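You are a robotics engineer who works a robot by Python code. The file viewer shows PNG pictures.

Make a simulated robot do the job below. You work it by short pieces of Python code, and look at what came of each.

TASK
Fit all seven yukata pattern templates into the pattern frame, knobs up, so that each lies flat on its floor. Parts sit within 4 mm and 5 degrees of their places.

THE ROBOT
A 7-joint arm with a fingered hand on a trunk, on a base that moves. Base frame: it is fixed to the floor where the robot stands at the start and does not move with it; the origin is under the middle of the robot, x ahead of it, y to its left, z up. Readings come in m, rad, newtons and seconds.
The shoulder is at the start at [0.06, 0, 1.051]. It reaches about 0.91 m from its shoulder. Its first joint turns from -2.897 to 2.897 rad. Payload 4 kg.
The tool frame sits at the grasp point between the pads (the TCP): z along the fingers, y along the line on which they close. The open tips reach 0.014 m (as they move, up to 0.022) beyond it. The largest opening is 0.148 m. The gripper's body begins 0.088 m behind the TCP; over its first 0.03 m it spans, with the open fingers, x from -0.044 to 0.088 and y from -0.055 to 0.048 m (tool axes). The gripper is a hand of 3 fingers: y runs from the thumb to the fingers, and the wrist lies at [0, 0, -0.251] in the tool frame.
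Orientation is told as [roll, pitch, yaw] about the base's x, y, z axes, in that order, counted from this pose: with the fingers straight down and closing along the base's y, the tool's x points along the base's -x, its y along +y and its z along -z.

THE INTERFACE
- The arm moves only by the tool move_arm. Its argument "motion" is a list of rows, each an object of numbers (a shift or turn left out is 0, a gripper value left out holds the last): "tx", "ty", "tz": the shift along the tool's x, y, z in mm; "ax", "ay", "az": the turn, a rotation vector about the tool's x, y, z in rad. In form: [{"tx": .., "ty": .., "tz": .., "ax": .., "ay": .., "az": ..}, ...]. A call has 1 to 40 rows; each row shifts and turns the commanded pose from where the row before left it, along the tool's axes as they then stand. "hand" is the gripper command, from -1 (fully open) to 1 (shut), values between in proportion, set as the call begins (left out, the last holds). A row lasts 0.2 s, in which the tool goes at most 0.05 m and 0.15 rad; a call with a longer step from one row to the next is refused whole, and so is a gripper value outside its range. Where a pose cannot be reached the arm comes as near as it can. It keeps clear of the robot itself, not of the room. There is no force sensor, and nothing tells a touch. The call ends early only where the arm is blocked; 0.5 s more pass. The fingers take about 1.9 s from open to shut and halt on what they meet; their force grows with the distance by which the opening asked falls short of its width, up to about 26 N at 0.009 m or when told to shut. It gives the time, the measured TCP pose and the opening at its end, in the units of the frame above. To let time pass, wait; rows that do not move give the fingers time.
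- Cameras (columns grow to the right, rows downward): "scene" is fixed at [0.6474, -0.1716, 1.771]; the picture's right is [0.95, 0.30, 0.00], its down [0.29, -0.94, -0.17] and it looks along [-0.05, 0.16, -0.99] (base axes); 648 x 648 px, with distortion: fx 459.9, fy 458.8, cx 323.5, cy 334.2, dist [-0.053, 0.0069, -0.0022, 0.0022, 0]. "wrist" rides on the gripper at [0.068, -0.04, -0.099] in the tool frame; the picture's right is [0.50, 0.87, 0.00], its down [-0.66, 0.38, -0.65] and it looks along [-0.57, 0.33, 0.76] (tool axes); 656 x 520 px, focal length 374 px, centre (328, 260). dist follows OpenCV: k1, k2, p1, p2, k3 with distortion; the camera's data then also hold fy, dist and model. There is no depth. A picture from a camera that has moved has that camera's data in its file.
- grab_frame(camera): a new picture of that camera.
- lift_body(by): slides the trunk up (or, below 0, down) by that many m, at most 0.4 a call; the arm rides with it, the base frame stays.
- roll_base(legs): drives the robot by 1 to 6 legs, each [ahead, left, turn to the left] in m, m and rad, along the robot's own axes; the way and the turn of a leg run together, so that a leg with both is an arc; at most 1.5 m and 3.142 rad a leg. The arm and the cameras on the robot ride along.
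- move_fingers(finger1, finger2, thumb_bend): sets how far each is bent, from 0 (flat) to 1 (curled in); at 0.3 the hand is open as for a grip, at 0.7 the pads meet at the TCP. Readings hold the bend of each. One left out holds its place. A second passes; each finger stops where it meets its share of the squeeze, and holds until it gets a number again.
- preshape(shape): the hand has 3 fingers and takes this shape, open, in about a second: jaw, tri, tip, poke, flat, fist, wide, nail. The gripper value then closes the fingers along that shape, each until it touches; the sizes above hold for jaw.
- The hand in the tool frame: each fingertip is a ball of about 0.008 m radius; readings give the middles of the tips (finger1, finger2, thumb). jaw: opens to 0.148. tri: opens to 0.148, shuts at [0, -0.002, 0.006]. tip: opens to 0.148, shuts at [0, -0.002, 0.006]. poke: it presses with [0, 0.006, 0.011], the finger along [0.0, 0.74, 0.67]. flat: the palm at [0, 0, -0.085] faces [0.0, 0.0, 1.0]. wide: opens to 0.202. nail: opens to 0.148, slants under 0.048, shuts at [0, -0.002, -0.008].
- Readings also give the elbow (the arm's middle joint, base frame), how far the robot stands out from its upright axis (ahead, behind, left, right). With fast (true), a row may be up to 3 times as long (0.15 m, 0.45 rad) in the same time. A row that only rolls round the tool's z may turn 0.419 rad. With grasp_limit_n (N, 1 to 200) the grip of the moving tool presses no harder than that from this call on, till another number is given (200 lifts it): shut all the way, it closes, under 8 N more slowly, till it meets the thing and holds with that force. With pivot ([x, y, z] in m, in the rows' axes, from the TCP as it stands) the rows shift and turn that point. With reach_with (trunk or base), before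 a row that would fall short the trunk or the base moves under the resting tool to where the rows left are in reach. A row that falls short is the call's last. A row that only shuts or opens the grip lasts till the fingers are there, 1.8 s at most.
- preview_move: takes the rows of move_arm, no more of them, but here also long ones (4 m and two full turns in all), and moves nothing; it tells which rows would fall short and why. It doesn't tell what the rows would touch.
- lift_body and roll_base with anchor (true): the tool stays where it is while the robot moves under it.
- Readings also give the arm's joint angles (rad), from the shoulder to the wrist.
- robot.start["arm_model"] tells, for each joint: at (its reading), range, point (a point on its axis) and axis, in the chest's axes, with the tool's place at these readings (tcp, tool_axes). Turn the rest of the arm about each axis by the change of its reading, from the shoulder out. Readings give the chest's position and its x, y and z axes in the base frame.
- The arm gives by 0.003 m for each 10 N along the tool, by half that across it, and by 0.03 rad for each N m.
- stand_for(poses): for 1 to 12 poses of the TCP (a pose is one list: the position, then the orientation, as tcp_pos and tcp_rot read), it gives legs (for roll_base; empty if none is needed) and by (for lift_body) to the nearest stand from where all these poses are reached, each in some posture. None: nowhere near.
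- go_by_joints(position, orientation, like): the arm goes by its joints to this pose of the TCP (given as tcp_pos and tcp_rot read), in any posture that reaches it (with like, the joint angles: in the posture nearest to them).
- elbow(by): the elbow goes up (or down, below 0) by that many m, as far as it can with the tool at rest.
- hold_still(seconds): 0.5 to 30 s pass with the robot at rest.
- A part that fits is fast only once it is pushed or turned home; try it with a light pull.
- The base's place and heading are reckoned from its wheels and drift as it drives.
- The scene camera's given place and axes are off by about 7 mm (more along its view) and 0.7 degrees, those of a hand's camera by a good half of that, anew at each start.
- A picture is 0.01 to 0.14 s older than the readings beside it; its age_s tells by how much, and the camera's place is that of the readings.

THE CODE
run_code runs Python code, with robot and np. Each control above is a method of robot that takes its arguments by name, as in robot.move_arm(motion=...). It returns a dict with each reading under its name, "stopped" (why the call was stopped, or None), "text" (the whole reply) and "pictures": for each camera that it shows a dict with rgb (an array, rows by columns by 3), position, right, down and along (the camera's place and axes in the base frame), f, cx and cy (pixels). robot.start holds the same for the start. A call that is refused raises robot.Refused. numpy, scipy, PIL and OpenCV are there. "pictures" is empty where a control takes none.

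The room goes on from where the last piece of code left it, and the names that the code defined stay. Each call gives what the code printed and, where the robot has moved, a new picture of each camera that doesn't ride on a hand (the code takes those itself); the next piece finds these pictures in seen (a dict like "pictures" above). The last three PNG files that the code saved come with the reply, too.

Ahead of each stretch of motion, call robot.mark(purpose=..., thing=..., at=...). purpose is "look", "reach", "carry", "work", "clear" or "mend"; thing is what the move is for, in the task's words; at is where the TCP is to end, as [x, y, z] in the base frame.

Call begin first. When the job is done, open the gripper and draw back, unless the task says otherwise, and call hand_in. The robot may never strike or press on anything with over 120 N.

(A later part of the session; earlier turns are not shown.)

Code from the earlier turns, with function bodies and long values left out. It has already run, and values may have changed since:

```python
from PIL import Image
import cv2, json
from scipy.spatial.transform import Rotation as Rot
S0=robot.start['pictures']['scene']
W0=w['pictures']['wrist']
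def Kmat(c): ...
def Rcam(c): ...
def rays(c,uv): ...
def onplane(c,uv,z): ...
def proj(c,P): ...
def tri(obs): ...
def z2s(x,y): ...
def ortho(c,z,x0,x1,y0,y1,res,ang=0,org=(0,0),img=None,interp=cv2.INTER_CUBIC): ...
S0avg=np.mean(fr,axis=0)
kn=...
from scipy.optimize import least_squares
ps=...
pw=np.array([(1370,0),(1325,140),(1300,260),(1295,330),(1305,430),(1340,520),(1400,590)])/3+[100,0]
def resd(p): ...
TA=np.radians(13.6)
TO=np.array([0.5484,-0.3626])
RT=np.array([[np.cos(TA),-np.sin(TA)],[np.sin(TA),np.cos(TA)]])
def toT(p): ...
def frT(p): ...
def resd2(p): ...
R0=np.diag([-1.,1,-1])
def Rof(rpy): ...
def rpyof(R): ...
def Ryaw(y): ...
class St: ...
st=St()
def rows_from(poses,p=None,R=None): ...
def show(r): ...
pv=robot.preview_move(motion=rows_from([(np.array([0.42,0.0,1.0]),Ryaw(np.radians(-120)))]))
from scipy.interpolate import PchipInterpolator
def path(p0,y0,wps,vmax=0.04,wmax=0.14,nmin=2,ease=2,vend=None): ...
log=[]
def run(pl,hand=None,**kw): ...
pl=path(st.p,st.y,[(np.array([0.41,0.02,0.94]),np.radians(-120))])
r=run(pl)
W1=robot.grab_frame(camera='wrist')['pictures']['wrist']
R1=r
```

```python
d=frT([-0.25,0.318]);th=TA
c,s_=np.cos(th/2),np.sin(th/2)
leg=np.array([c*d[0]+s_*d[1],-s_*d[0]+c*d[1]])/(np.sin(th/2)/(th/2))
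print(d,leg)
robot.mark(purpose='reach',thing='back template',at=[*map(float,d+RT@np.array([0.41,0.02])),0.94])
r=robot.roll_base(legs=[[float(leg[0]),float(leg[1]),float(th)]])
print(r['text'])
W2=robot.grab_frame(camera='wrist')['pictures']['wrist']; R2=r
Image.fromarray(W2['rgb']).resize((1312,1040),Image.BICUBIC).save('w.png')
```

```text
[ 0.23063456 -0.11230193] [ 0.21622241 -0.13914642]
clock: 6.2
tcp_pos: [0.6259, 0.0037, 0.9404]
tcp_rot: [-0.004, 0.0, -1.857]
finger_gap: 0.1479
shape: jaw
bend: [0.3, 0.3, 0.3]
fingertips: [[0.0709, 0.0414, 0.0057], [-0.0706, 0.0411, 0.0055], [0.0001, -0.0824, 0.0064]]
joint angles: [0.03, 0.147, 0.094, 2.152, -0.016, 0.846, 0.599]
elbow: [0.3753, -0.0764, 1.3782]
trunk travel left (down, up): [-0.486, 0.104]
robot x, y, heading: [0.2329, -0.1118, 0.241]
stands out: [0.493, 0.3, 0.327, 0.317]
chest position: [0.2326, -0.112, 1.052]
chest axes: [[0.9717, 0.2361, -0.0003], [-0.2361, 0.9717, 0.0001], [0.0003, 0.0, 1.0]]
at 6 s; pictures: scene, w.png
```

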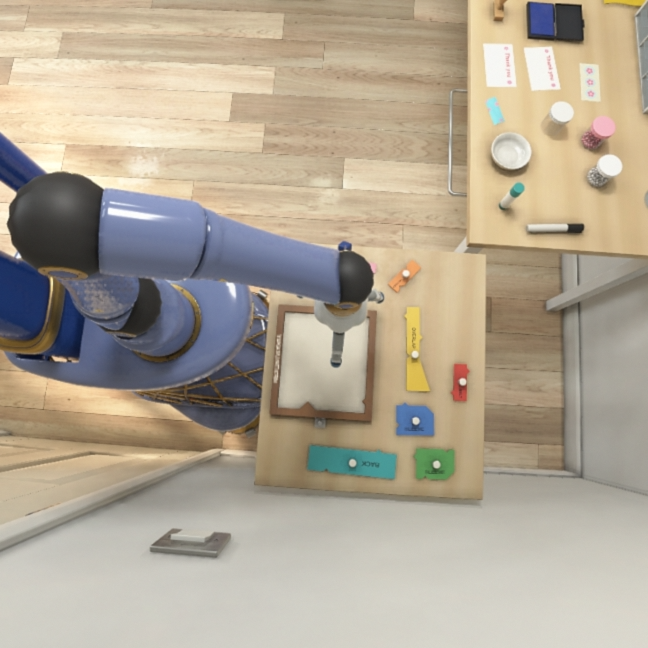

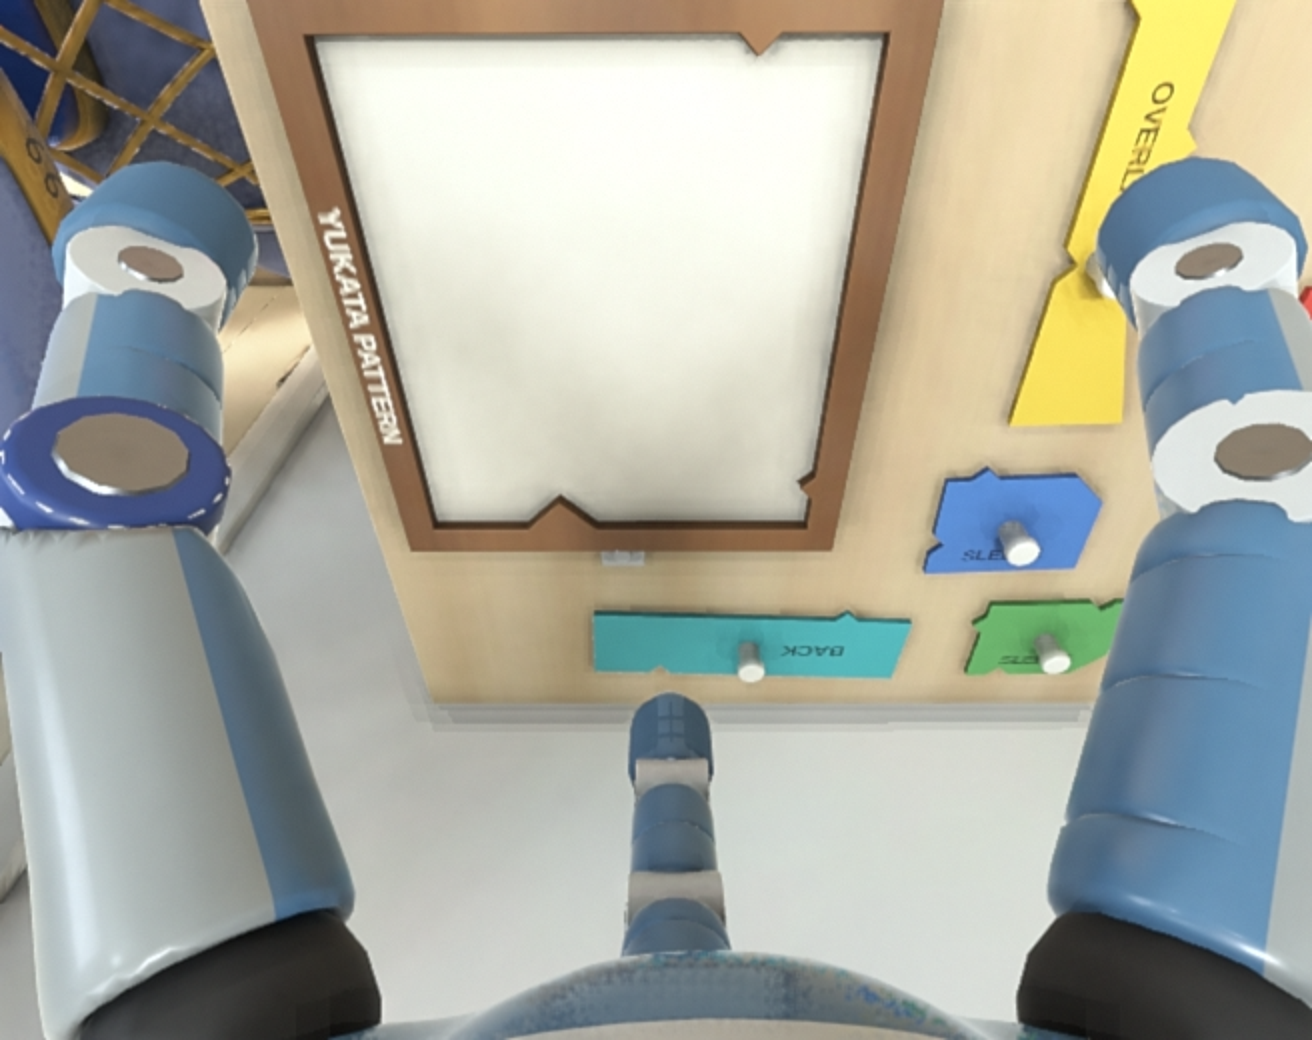

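```python
def grab(cam='wrist',n=4):
    ps=[robot.grab_frame(camera=cam)['pictures'][cam] for i in range(n)]
    c=dict(ps[-1]); c['img']=np.mean([p['rgb'].astype(np.float32) for p in ps],axis=0); c['rgb']=np.clip(c['img']+.5,0,255).astype(np.uint8)
    return c
W2=grab(); S2=grab('scene')
print({k:v for k,v in W2.items() if k not in('rgb','img')})
Image.fromarray(W2['rgb'][200:370,380:600]).resize((1540,1190),Image.BICUBIC).save('a.png')
o=ortho(W2,0.741,0,0.46,0,0.44,0.0003,TA,TO)
Image.fromarray(o).save('b.png')
o=ortho(S0,0.741,0.25,0.5,0.18,0.55,0.00025,TA,TO,img=S0avg,interp=cv2.INTER_LANCZOS4)
Image.fromarray(np.clip(o,0,255).astype(np.uint8)).save('c.png')
```

```text
{'position': array([0.6067, 0.0801, 1.0413]), 'right': array([ 0.9718,  0.2356, -0.002 ]), 'down': array([ 0.18  , -0.7372,  0.6512]), 'along': array([ 0.152 , -0.6332, -0.7589]), 'f': 374.1, 'cx': 328.0, 'cy': 260.0, 'age_s': 0.049}
at 6 s; pictures: a.png, b.png, c.png
```

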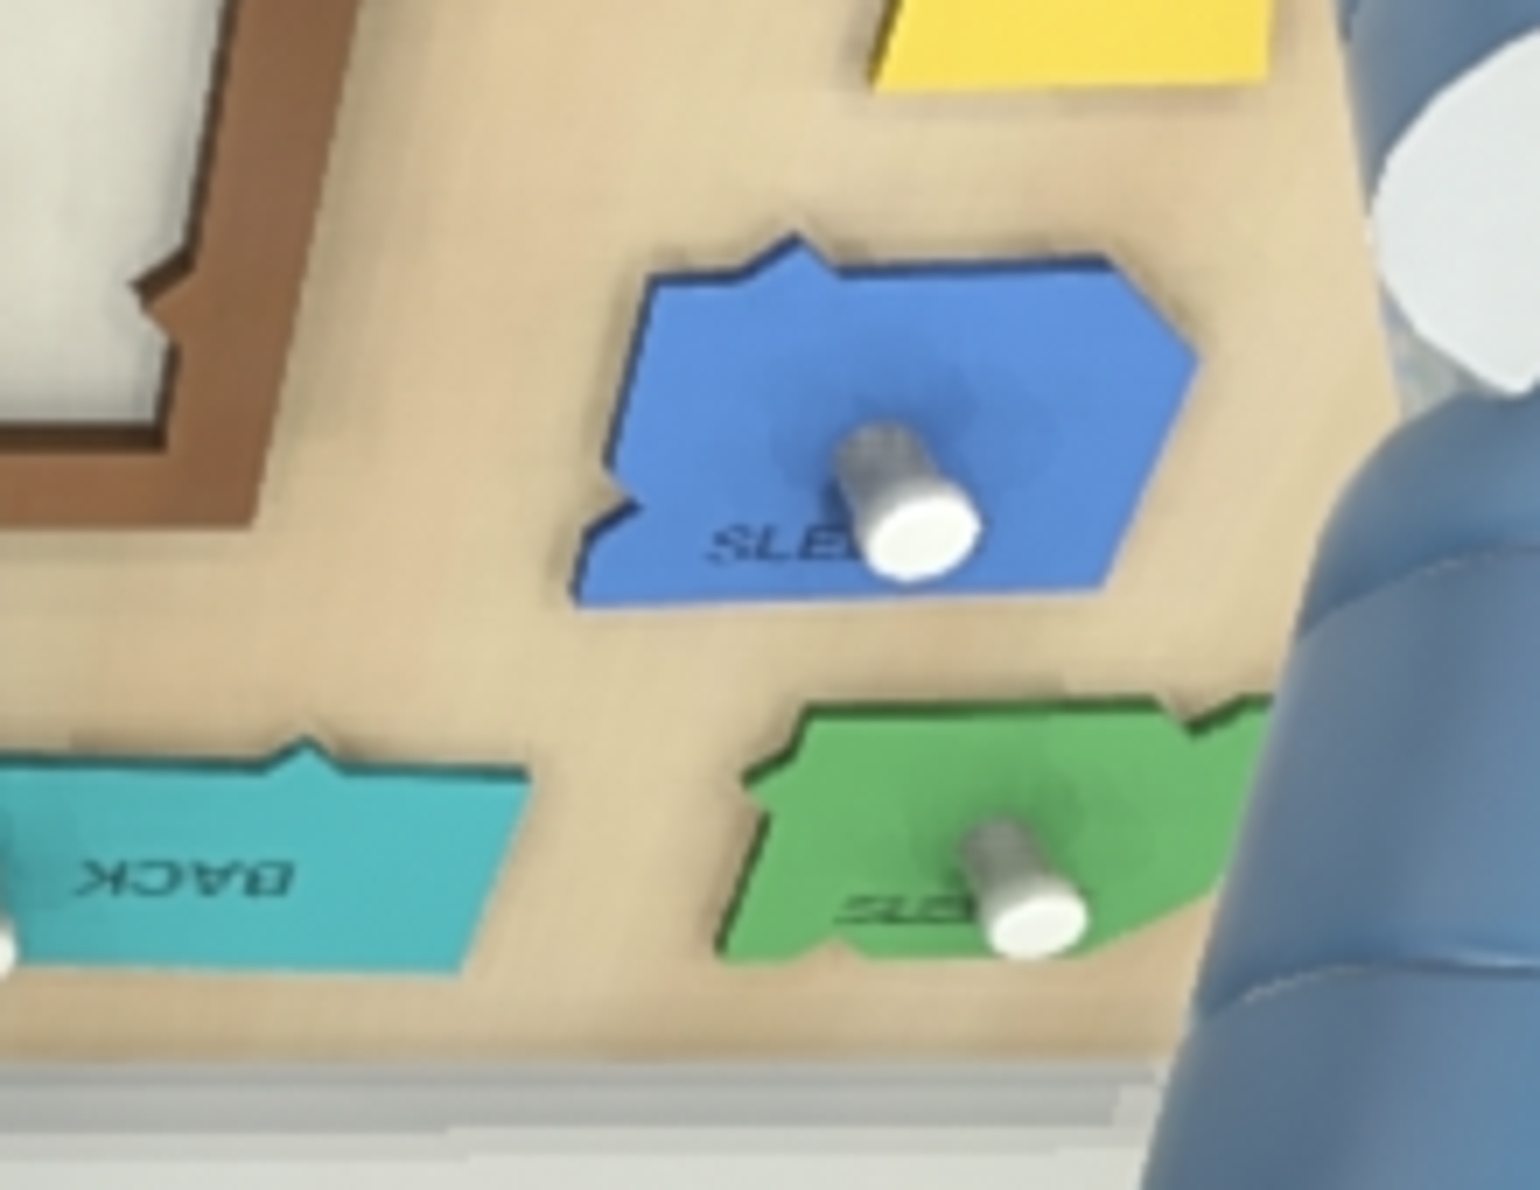

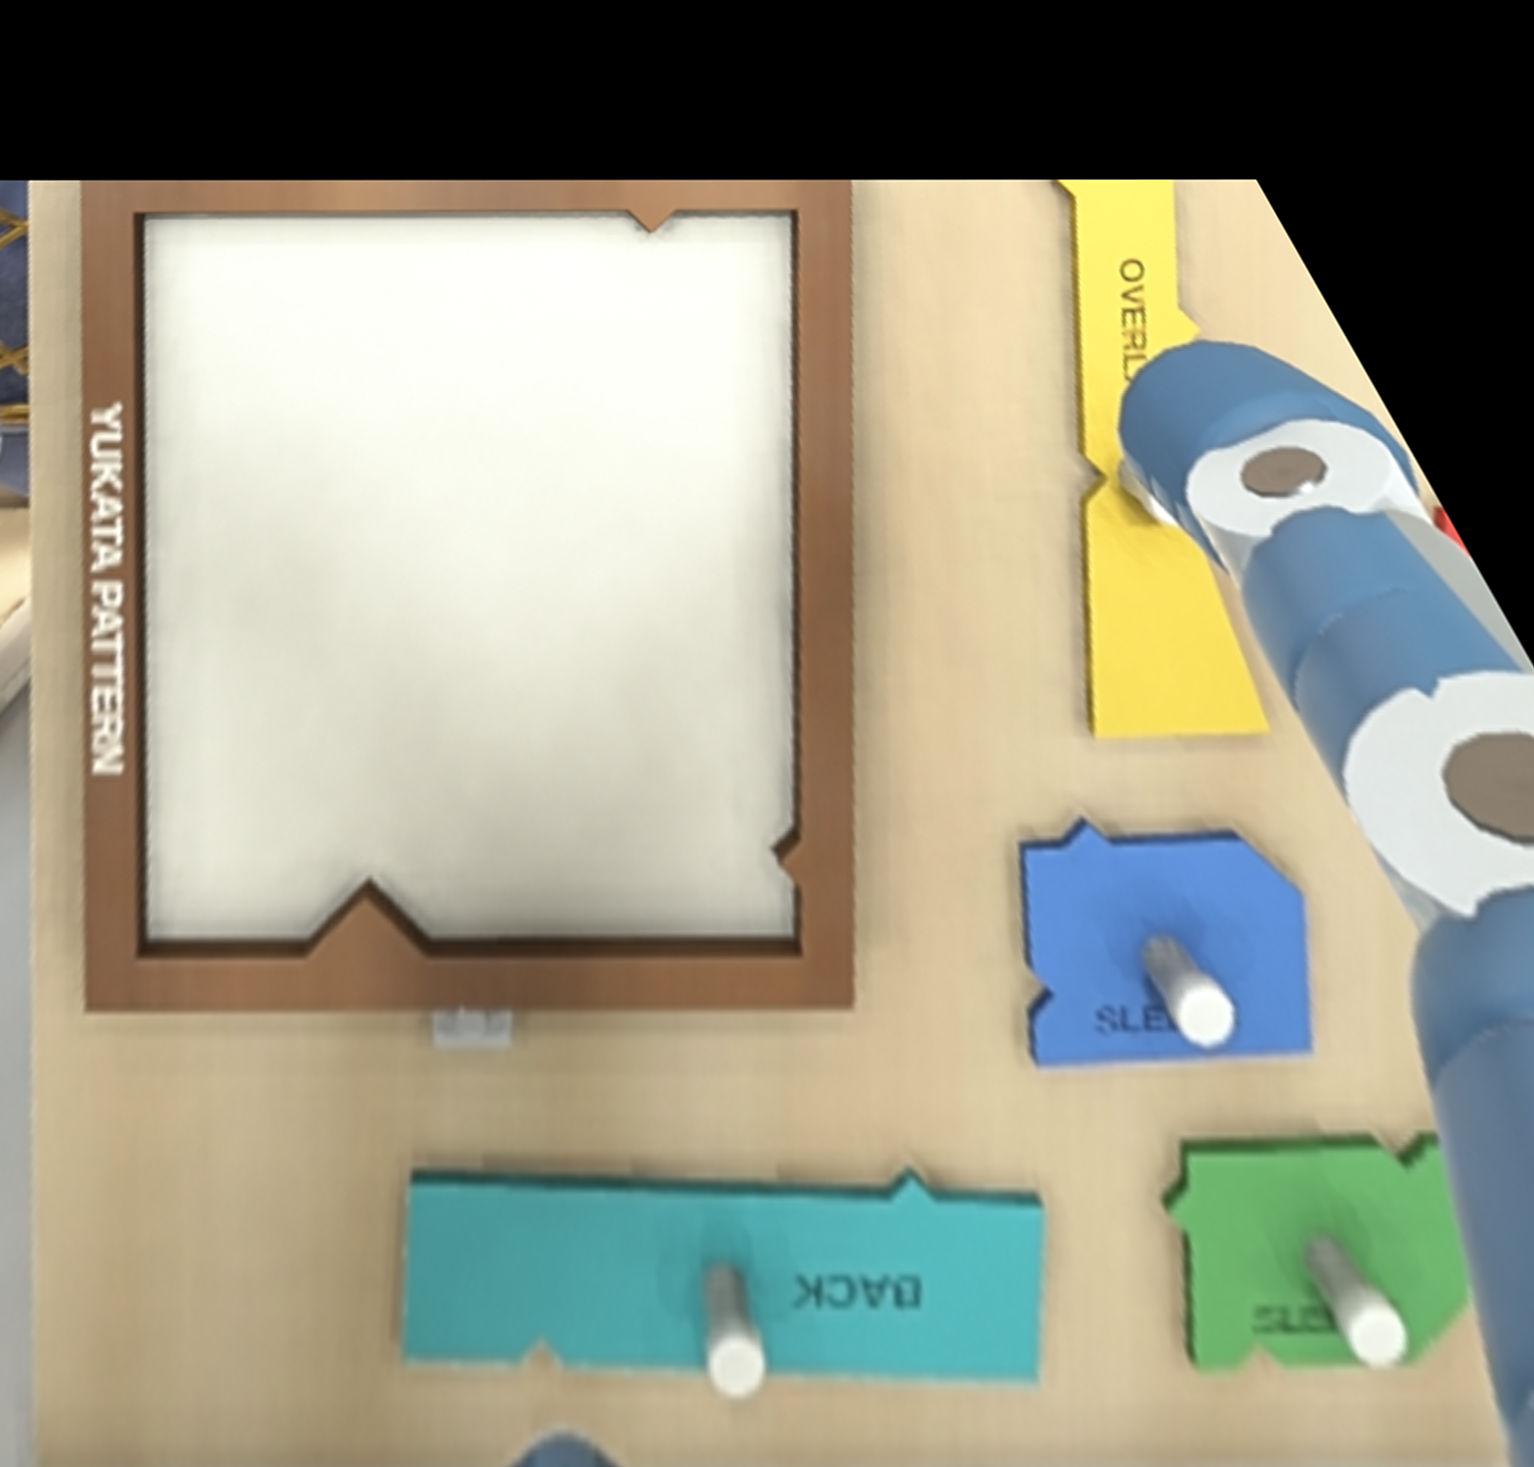

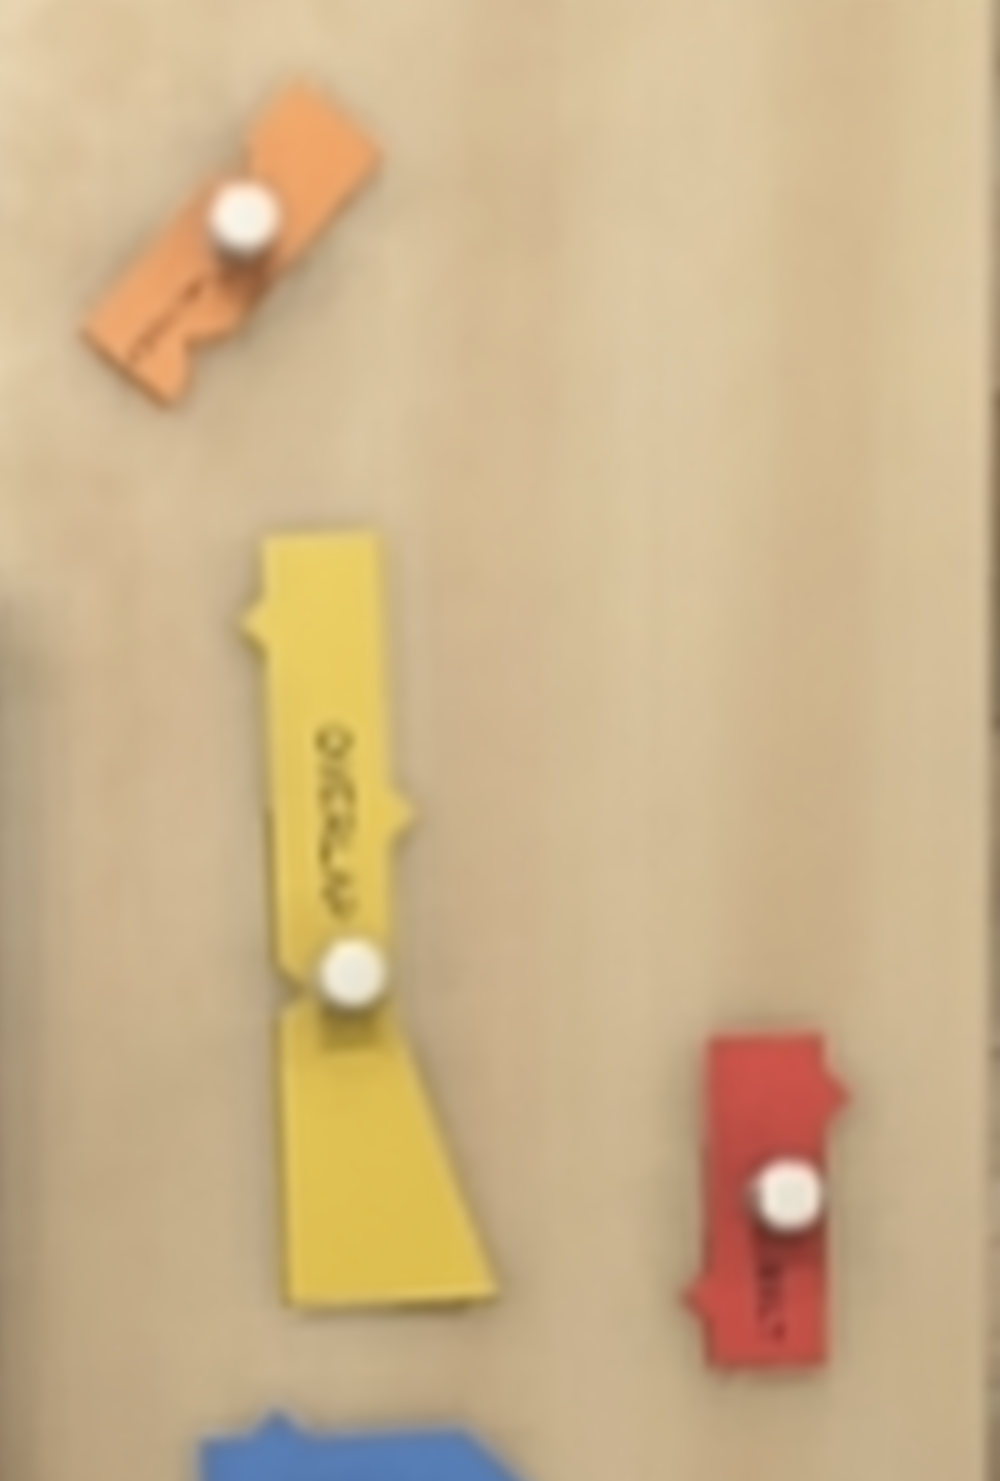

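```python
src=r'''
import numpy as np, cv2
from scipy.spatial.transform import Rotation as Rot
from scipy.ndimage import map_coordinates, gaussian_filter1d
P={}; PR={}   # values (mm, rad) and priors
def par(k,v,s):
    P[k]=float(v); PR[k]=(float(v),float(s))
class Rec(dict):
    def __init__(s,d): s.d=d; s.used=set()
    def __getitem__(s,k): s.used.add(k); return s.d[k]
def bump(p,d,w,h):
    # on a CCW polygon edge with direction d: outward bump of height h (negative: notch)
    p=np.array(p,float);d=np.array(d,float);n=np.array([d[1],-d[0]])
    return [p-d*w,p+n*h,p+d*w]
E_,N_,W_,S_=(1,0),(0,1),(-1,0),(0,-1)
def shape(o,p):
    g=lambda k:p[o+'.'+k]
    if o in('frame','frameo'):
        g=lambda k:p['frame.'+k]
        W,H=g('W'),g('H')
        if o=='frameo':
            r=g('rim'); return np.array([(-r,-r),(W+r,-r),(W+r,H+r),(-r,H+r)])
        v=[(0,0)]+bump((g('a'),0),E_,g('cw'),-g('ch'))+[(W,0)]+bump((W,g('b')),N_,g('tw'),-g('th'))+[(W,H)]+bump((g('c'),H),W_,g('tw'),-g('th'))+[(0,H)]
        return np.array(v,float)[::-1]   # material lies to the left
    tab=lambda q,d:bump(q,d,p['tw'],p['th']); no=lambda q,d:bump(q,d,p['nw'],-p['nh'])
    W,H=g('W'),g('H')
    if o=='teal': v=[(0,0)]+tab((g('a'),0),E_)+[(W,0),(W,H)]+no((g('b'),H),W_)+[(0,H)]
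    if o=='pink': v=[(0,0)]+no((g('a'),0),E_)+[(g('k'),0),(W,g('e')),(W,H)]+no((g('b'),H),W_)+[(0,H)]
    if o=='yel': v=[(0,0)]+tab((g('a'),0),E_)+no((g('b'),0),E_)+[(W,0),(W,g('e')),(g('k'),H)]+tab((g('c'),H),W_)+[(0,H)]
    if o=='blue': v=[(0,0),(W-g('ch'),0),(W,g('ch'))]+tab((W,g('a')),N_)+[(W,H)]+no((g('b'),H),W_)+[(0,H)]
    if o=='green': v=[(g('ch'),0),(W,0)]+no((W,g('a')),N_)+[(W,H)]+tab((g('b'),H),W_)+[(0,H)]+no((0,g('c')),S_)+[(0,g('ch'))]
    if o=='red': v=[(0,0),(W,0)]+tab((W,g('a')),N_)+[(W,H),(0,H)]+tab((0,g('b')),S_)
    if o=='or': v=[(0,0),(W,0)]+no((W,g('a')),N_)+[(W,H),(0,H)]+no((0,g('b')),S_)
    return np.array(v,float)
def rz(a): c,s=np.cos(a),np.sin(a); return np.array([[c,-s,0],[s,c,0],[0,0,1.]])
def rv(v): return cv2.Rodrigues(np.array(v,float))[0]
def toolpose(im,p):
    k=im['id']
    t=im['tp']+np.array([p[k+'.x'],p[k+'.y'],p[k+'.z']]); R=rv([p[k+'.a'],p[k+'.b'],p[k+'.c']])@im['tR']
    if im.get('pre'):
        D=rz(p['dr.t']); t=D@t+np.array([p['dr.x'],p['dr.y'],0]); R=D@R
    return t,R
def campose(im,p):
    if im['kind']=='scene':
        return im['cp']+np.array([p['sc.x'],p['sc.y'],p['sc.z']]), rv([p['sc.a'],p['sc.b'],p['sc.c']])@im['cR']
    t,R=toolpose(im,p)
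    return t+R@(CT+np.array([p['wc.x'],p['wc.y'],p['wc.z']])), R@rv([p['wc.a'],p['wc.b'],p['wc.c']])@CR
def objpose(im,o,key,p):
    # origin (on the top face, under the knob) and axes in the base frame
    if o in('frame','frameo'): return np.array([p['frame.x'],p['frame.y'],p['zt']+p['zr']]),rz(p['frame.t'])
    if key.endswith('H'):
        t,R=toolpose(im,p); R=R@np.diag([-1.,1,-1])
        return t+R@np.array([p[key+'.x'],p[key+'.y'],p[key+'.z']]), R@rv([p[key+'.a'],p[key+'.b'],0])@rz(p[key+'.t'])
    z=p['zt']+p['pt']+(p['zf'] if key.endswith('F') else 0)
    return np.array([p[key+'.x'],p[key+'.y'],z]),rz(p[key+'.t'])
def project(im,X,cam):
    q=(X-cam[0])@cam[1]; x=q[:,0]/q[:,2]; y=q[:,1]/q[:,2]; c=im['c']; d=c.get('dist')
    if d is not None:
        r2=x*x+y*y;k=1+d[0]*r2+d[1]*r2**2
        x,y=x*k+2*d[2]*x*y+d[3]*(r2+2*x*x),y*k+d[2]*(r2+2*y*y)+2*d[3]*x*y
    uv=np.c_[x*c['f']+c['cx']+PO,y*c.get('fy',c['f'])+c['cy']+PO]
    uv[q[:,2]<20]=-1e4
    return uv
PO=0.0
def verts(im,o,key,p):
    t,R=objpose(im,o,key,p); v=shape(o,p)
    if not o.startswith('frame'): v=v-np.array([p[o+'.kx'],p[o+'.ky']])
    return t+np.c_[v,np.zeros(len(v))]@R.T,t,R
def depth(o,p): return p['zr']-p['zf'] if o=='frame' else p['zr'] if o=='frameo' else p['pt']
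def points(im,o,key,p,e,s,lv):
    V,t,R=verts(im,o,key,p); n=len(V); ee=np.maximum(e,0)
    X=V[ee]*(1-s[:,None])+V[(ee+1)%n]*s[:,None]-np.outer(lv*depth(o,p),R[:,2])
    m=e<0
    if m.any(): X[m]=t+np.c_[p['kr']*np.cos(s[m]),p['kr']*np.sin(s[m]),np.full(m.sum(),p['kh'])]@R.T
    return X
def knobhull(im,o,key,p,cam):
    t,R=objpose(im,o,key,p); a=np.linspace(0,2*np.pi,24,endpoint=False)
    X=np.vstack([t+np.c_[r*np.cos(a),r*np.sin(a),np.full(24,h)]@R.T for r,h in((p['kr'],p['kh']),(p['kr'],p['kh']*.5),(p['kr']*.8,0))])
    uv=project(im,X,cam)
    return None if uv.min()<-3000 or uv.max()>4000 else cv2.convexHull(np.round(uv).astype(np.int32))
def measure(im,Rs=3.0,only=None):
    p=P; cam=campose(im,p); img=im['img']; Hh,Ww=img.shape[:2]; out=[]
    base=im['mask'].copy() if im.get('mask') is not None else np.zeros((Hh,Ww),np.uint8)
    hull={o:knobhull(im,o,k,p,cam) for o,k in im['objs'].items() if not o.startswith('frame')}
    for o,key in im['objs'].items():
        if only and o not in only: out+=[m for m in im.get('meas',[]) if m['o']==o]; continue
        if o in im.get('skip',()): continue
        mk=base.copy()
        for o2,k2 in im['objs'].items():
            if o2!=o and k2.endswith('H'):
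                V,t,R=verts(im,o2,k2,p)
                for dz in(0,.5,1):
                    uv=project(im,V-dz*p['pt']*R[:,2],cam)
                    if uv.min()>-3000: cv2.fillPoly(mk,[np.round(uv).astype(np.int32)],1)
        mk0=mk.copy()
        for o2,h in hull.items():
            if h is not None:
                cv2.fillConvexPoly(mk,h,1)
                if o2!=o: cv2.fillConvexPoly(mk0,h,1)
        ker=np.ones((5,5) if im['kind']=='wrist' else (3,3),np.uint8)
        mk=cv2.dilate(mk,ker); mk0=cv2.dilate(mk0,ker)
        V,t,R=verts(im,o,key,p); uv=project(im,V,cam); ub=project(im,V-depth(o,p)*R[:,2],cam); n=len(V)
        e=[];s=[];lv=[];sd=[]
        step=4 if im['kind']=='wrist' else 1.5; mg=2.2 if im['kind']=='wrist' else 1.3
        for i in range(n):
            j=(i+1)%n
            if min(uv[i].min(),uv[j].min())<-3000: continue
            L=np.linalg.norm(uv[j]-uv[i])
            if L<2*mg+.3: continue
            k=int(min(40,max(1,(L-2*mg)/step))); ss=(mg+(np.arange(k)+.5)*(L-2*mg)/k)/L
            e+=[i]*k;s+=list(ss);lv+=[0]*k
            if im['kind']=='wrist': e+=[i]*k;s+=list(ss);lv+=[1]*k
        if not o.startswith('frame'):
            k=24 if im['kind']=='wrist' else 12
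            e+=[-1]*k;s+=list(np.arange(k)*2*np.pi/k);lv+=[0]*k
        if not e: continue
        e=np.array(e);s=np.array(s);lv=np.array(lv,float)
        X=points(im,o,key,p,e,s,lv); X2=points(im,o,key,p,e,s+1e-3,lv)
        u=project(im,X,cam); d=project(im,X2,cam)-u; d/=np.linalg.norm(d,axis=1)[:,None]+1e-12
        nn=np.c_[-d[:,1],d[:,0]]
        out3=np.cross(X2-X,R[:,2]); out3/=np.linalg.norm(out3,axis=1)[:,None]
        nn*=np.sign(np.sum((project(im,X+out3*.2,cam)-u)*nn,axis=1))[:,None]
        side=np.sum((project(im,points(im,o,key,p,e,s,lv*0+1),cam)-project(im,points(im,o,key,p,e,s,lv*0),cam))*nn,axis=1)
        ok=(u[:,0]>5)&(u[:,0]<Ww-6)&(u[:,1]>5)&(u[:,1]<Hh-6)
        ui=np.clip(np.round(u),0,[Ww-1,Hh-1]).astype(int)
        ok&=np.where(e<0,mk0[ui[:,1],ui[:,0]],mk[ui[:,1],ui[:,0]])==0
        ok&=(lv==0)|(side>2.5)
        if key.endswith('F') or (o=='frame' and any(k.endswith('F') for k in im['objs'].values())): ok&=(lv==0)
        idx=np.where(ok)[0]
        if len(idx)==0: continue
        ts=np.arange(-Rs-3,Rs+3.01,.25)
        prof=0
        for al in((-1,0,1) if im['kind']=='wrist' else (0,)):
            q=u[idx,None,:]+al*d[idx,None,:]+ts[None,:,None]*nn[idx,None,:]
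            prof=prof+cv2.remap(img,q[...,0].astype(np.float32),q[...,1].astype(np.float32),cv2.INTER_CUBIC,borderMode=cv2.BORDER_REPLICATE)
        prof=prof/(3 if im['kind']=='wrist' else 1)
        G=gaussian_filter1d(prof,1.6,axis=1,order=1)*4; Gm=np.linalg.norm(G,axis=2)
        keep=[];mu=[];wt=[]
        for a,i in enumerate(idx):
            g=Gm[a]; best=None
            for j in np.where((g[1:-1]>=g[:-2])&(g[1:-1]>g[2:])&(g[1:-1]>7)&(np.abs(ts[1:-1])<=Rs))[0]+1:
                ci=prof[a,j-6]; co=prof[a,j+6]
                if e[i]<0:
                    if ci.min()<165 or ci.max()-ci.min()>45 or G[a,j].sum()>0: continue
                elif lv[i]==0:
                    if classify(ci)!=('frame' if o=='frameo' else o): continue
                    if side[i]>1.2 and G[a,j].sum()>0: continue
                    if side[i]<=1.2 and classify(co)==('frame' if o=='frameo' else o) and G[a,j].sum()>0 and False: continue
                else:
                    if G[a,j].sum()<0: continue
                sc=np.sqrt(g[j])*np.exp(-.5*(ts[j]/Rs)**2)
                if best is None or sc>best[0]: best=(sc,j)
            if best is None: continue
            j=best[1]; dl=.5*(g[j-1]-g[j+1])/(g[j-1]-2*g[j]+g[j+1]-1e-9)
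            keep.append(i);mu.append(u[i]+(ts[j]+.25*dl)*nn[i])
            wt.append(1/(.35 if (side[i]<.15 or side[i]>2.5 or e[i]<0) else .9))
        if keep:
            keep=np.array(keep); out.append(dict(o=o,key=key,e=e[keep],s=s[keep],lv=lv[keep],n=nn[keep],u=np.array(mu),w=np.array(wt)*(1 if im['kind']=='wrist' else .7)))
    im['meas']=out
REF={'teal':(80,180,180),'pink':(245,175,195),'yel':(240,212,85),'blue':(88,135,210),'green':(100,175,95),'red':(210,80,72),'or':(240,160,95),'frame':(150,105,72),'table':(212,192,155),'white':(228,228,215)}
RK=list(REF); RV=np.array([REF[k] for k in RK],float)
def classify(c):
    g=np.clip(RV@c/np.sum(RV*RV,axis=1),.62,1.3)
    return RK[int(np.argmin(np.linalg.norm(RV*g[:,None]-c,axis=1)))]
def mres(im,m,p):
    return np.sum((project(im,points(im,m['o'],m['key'],p,m['e'],m['s'],m['lv']),campose(im,p))-m['u'])*m['n'],axis=1)
def solve(ims,free=None,it=3,cs=2.0):
    blocks=[]
    for im in ims:
        for m in im['meas']:
            r=Rec(P); mres(im,m,r); blocks.append((im,m,[k for k in r.used if free is None or free(k)]))
    keys=sorted({k for b in blocks for k in b[2]}); ix={k:i for i,k in enumerate(keys)}
    for _ in range(it):
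        A=np.diag([1/PR[k][1]**2 for k in keys]); b=np.array([(P[k]-PR[k][0])/PR[k][1]**2 for k in keys])
        for im,m,ks in blocks:
            if not ks: continue
            r=mres(im,m,P); J=np.zeros((len(r),len(ks)))
            for j,k in enumerate(ks):
                h=1e-5; v=P[k]; P[k]=v+h; J[:,j]=(mres(im,m,P)-r)/h; P[k]=v
            w=m['w']**2/(1+(r*m['w']/cs)**2)*.3
            ii=[ix[k] for k in ks]; A[np.ix_(ii,ii)]+=J.T@(J*w[:,None]); b[ii]+=J.T@(r*w)
        dx=-np.linalg.solve(A,b)
        for k in keys: P[k]+=dx[ix[k]]
    return dict(zip(keys,np.sqrt(np.diag(np.linalg.inv(A)))))
def overlay(im,z=2,box=None,pts=True):
    cam=campose(im,P); I=np.clip(im['img'],0,255).astype(np.uint8)
    x0,y0,x1,y1=box or (0,0,I.shape[1],I.shape[0])
    I=cv2.resize(I[y0:y1,x0:x1],None,fx=z,fy=z,interpolation=cv2.INTER_CUBIC)
    f=lambda uv:np.round(((uv-[x0,y0]+.5)*z-.5)*16).astype(np.int32)
    for o,k in im['objs'].items():
        V,t,R=verts(im,o,k,P); uv=project(im,V,cam)
        if uv.min()>-3000: cv2.polylines(I,[f(uv)],True,(255,0,255),1,cv2.LINE_AA,4)
        if not o.startswith('frame'):
            a=np.linspace(0,6.283,30); uv=project(im,points(im,o,k,P,np.full(30,-1),a,a*0),cam)
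            if uv.min()>-3000: cv2.polylines(I,[f(uv)],True,(255,0,255),1,cv2.LINE_AA,4)
    if pts:
        for m in im.get('meas',[]):
            r=mres(im,m,P)
            for q,rr in zip(f(m['u']),r): cv2.circle(I,tuple(map(int,q)),24,(0,255,0) if abs(rr)<.8 else (255,0,0),-1,cv2.LINE_AA,4)
    return I
def stats(im):
    return im['id'],{m['o']:(len(m['e']),round(float(np.median(np.abs(mres(im,m,P)))),2)) for m in im['meas']}
'''
open('fitlib.py','w').write(src); exec(src)
# nominal camera mount from the data
for Wc,Rr in((W0,robot.start),(W1,R1),(W2,R2)):
    Rt=Rof(Rr['tcp_rot']); print(np.round(Rt.T@(Wc['position']-np.array(Rr['tcp_pos']))*1000,2),np.round(Rt.T@Rcam(Wc),4).tolist())
```

```text
[ 68.04 -38.33 -98.84] [[0.5, -0.6559, -0.5654], [0.866, 0.3789, 0.3264], [0.0002, -0.6529, 0.7575]]
[ 70.83 -39.82 -98.98] [[0.4986, -0.655, -0.5677], [0.8668, 0.3773, 0.326], [0.0007, -0.6546, 0.7559]]
[  67.87  -40.39 -100.74] [[0.5004, -0.6564, -0.5645], [0.8658, 0.3782, 0.3276], [-0.0015, -0.6527, 0.7576]]
at 6 s; pictures: none, as the robot has not moved
```

```python
CT=np.array([68.4,-39.5,-99.2]); _a=np.arctan2(0.6534,0.757)
_r=np.array([.5,np.sqrt(3)/2,0]);_h=np.array([-np.sqrt(3)/2,.5,0]);_z=np.array([0,0,1.])
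CR=np.array([_r,_h*np.cos(_a)-_z*np.sin(_a),_h*np.sin(_a)+_z*np.cos(_a)]).T
for k in 'xyz': par('wc.'+k,0,3); par('sc.'+k,0,9)
for k in 'abc': par('wc.'+k,0,.006); par('sc.'+k,0,.012)
par('dr.x',0,5);par('dr.y',0,5);par('dr.t',0,.006)
par('zt',737,8);par('pt',4,1);par('zf',4,2);par('zr',10,3);par('kr',8.2,1);par('kh',22,4)
par('tw',7,1.5);par('th',6.3,1.5);par('nw',8,1.5);par('nh',7,1.5)
SH={'frame':dict(W=196,H=221,rim=15,a=68,cw=18,ch=18,b=27,c=153,tw=7,th=6.5),
'teal':dict(W=190,H=54,a=38,b=150,kx=95,ky=27),
'pink':dict(W=190,H=47,a=70,k=120,e=24,b=42,kx=87,ky=26),
'yel':dict(W=191,H=28,a=22,b=114,e=52,k=120,c=70,kx=112,ky=16),
'blue':dict(W=66,H=83,ch=17,a=64,b=22,kx=33,ky=42),
'green':dict(W=66,H=83,ch=17,a=15,b=48,c=63,kx=33,ky=42),
'red':dict(W=30,H=83,a=67.5,b=17.5,kx=15,ky=41.5),
'or':dict(W=29,H=83,a=26,b=68,kx=14.5,ky=41.5)}
for o,dd in SH.items():
    for k,v in dd.items(): par(o+'.'+k,v,3)
PIECES=['teal','pink','yel','blue','green','red','or']
ang={'teal':180-3,'pink':-6.5,'yel':-89,'blue':91,'green':90.5,'red':0,'or':138}
kpix={'pink':(455,166),'teal':(562,1165),'blue':(879,954),'yel':(874,622),'red':(1113,759),'or':(829,216),'green':(982,1173)}
for o in PIECES:
    q=onplane(S0,[z2s(*kpix[o])],0.763)[0]*1000
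    par(o+'0.x',q[0],30);par(o+'0.y',q[1],30);par(o+'0.t',np.radians(ang[o])+TA,.3)
q=onplane(S0,[z2s(190,888)],0.747)[0]*1000
par('frame.x',q[0],30);par('frame.y',q[1],30);par('frame.t',TA,.1)
state={'frame':'frame','frameo':'frame',**{o:o+'0' for o in PIECES}}
IMS=[]
def polymask(polys,sc=2,shape=(520,656)):
    m=np.zeros(shape,np.uint8)
    for q in polys: cv2.fillPoly(m,[np.round(np.array(q)/sc).astype(np.int32)],1)
    return m
MOPEN=polymask([[(0,420),(45,240),(85,180),(160,155),(230,180),(262,240),(228,330),(238,470),(222,550),(290,660),(360,880),(385,1010),(480,970),(615,945),(622,720),(670,685),(718,720),(735,945),(850,965),(980,1020),(1015,1010),(1045,870),(1130,570),(1160,515),(1130,340),(1090,250),(1120,185),(1200,150),(1280,185),(1312,230),(1312,1040),(0,1040)]])
def addim(name,c,r=None,mask=None,pre=False,objs=None,skip=()):
    im=dict(id=name,c=c,img=c.get('img',c['rgb'].astype(np.float32)),objs=dict(objs or state),mask=mask,pre=pre,skip=skip)
    if r is None: im.update(kind='scene',cp=np.array(c['position'])*1000,cR=Rot.from_matrix(Rcam(c)).as_matrix())
    else:
        Ra=Rof(r['tcp_rot']);Rb=Rot.from_matrix(Rcam(c)).as_matrix()@CR.T
        Rm=Rot.from_matrix([Ra,Rb]).mean().as_matrix()
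        tp=.8*np.array(r['tcp_pos'])*1000+.2*(np.array(c['position'])*1000-Rm@CT)
        im.update(kind='wrist',tp=tp,tR=Rm)
        for k in 'xyz': par(name+'.'+k,0,.6)
        for k in 'abc': par(name+'.'+k,0,.0012)
    IMS[:]=[i for i in IMS if i['id']!=name]+[im]
    return im
S0['img']=S0avg
iS0=addim('S0',S0); iW2=addim('W2',W2,R2,MOPEN); iW1=addim('W1',W1,R1,MOPEN,True); iW0=addim('W0',W0,robot.start,MOPEN,True)
for Rs in (2,2,1.5):
    measure(iS0,Rs); solve([iS0],free=lambda k:k.split('.')[0] in [o+'0' for o in PIECES]+list(SH))
print(stats(iS0))
Image.fromarray(overlay(iS0,5,(240,230,500,510))).save('a.png')
Image.fromarray(overlay(iW2,2)).save('b.png')
Image.fromarray(np.vstack([overlay(iW0,3,(110,230,510,450)),overlay(iW1,3,(256,0,656,360))])).save('c.png')
```

```text
('S0', {'frame': (157, 0.32), 'frameo': (97, 0.11), 'teal': (140, 0.14), 'pink': (119, 0.13), 'yel': (120, 0.12), 'blue': (80, 0.1), 'green': (74, 0.21), 'red': (53, 0.14), 'or': (53, 0.15)})
at 6 s; pictures: a.png, b.png, c.png
```

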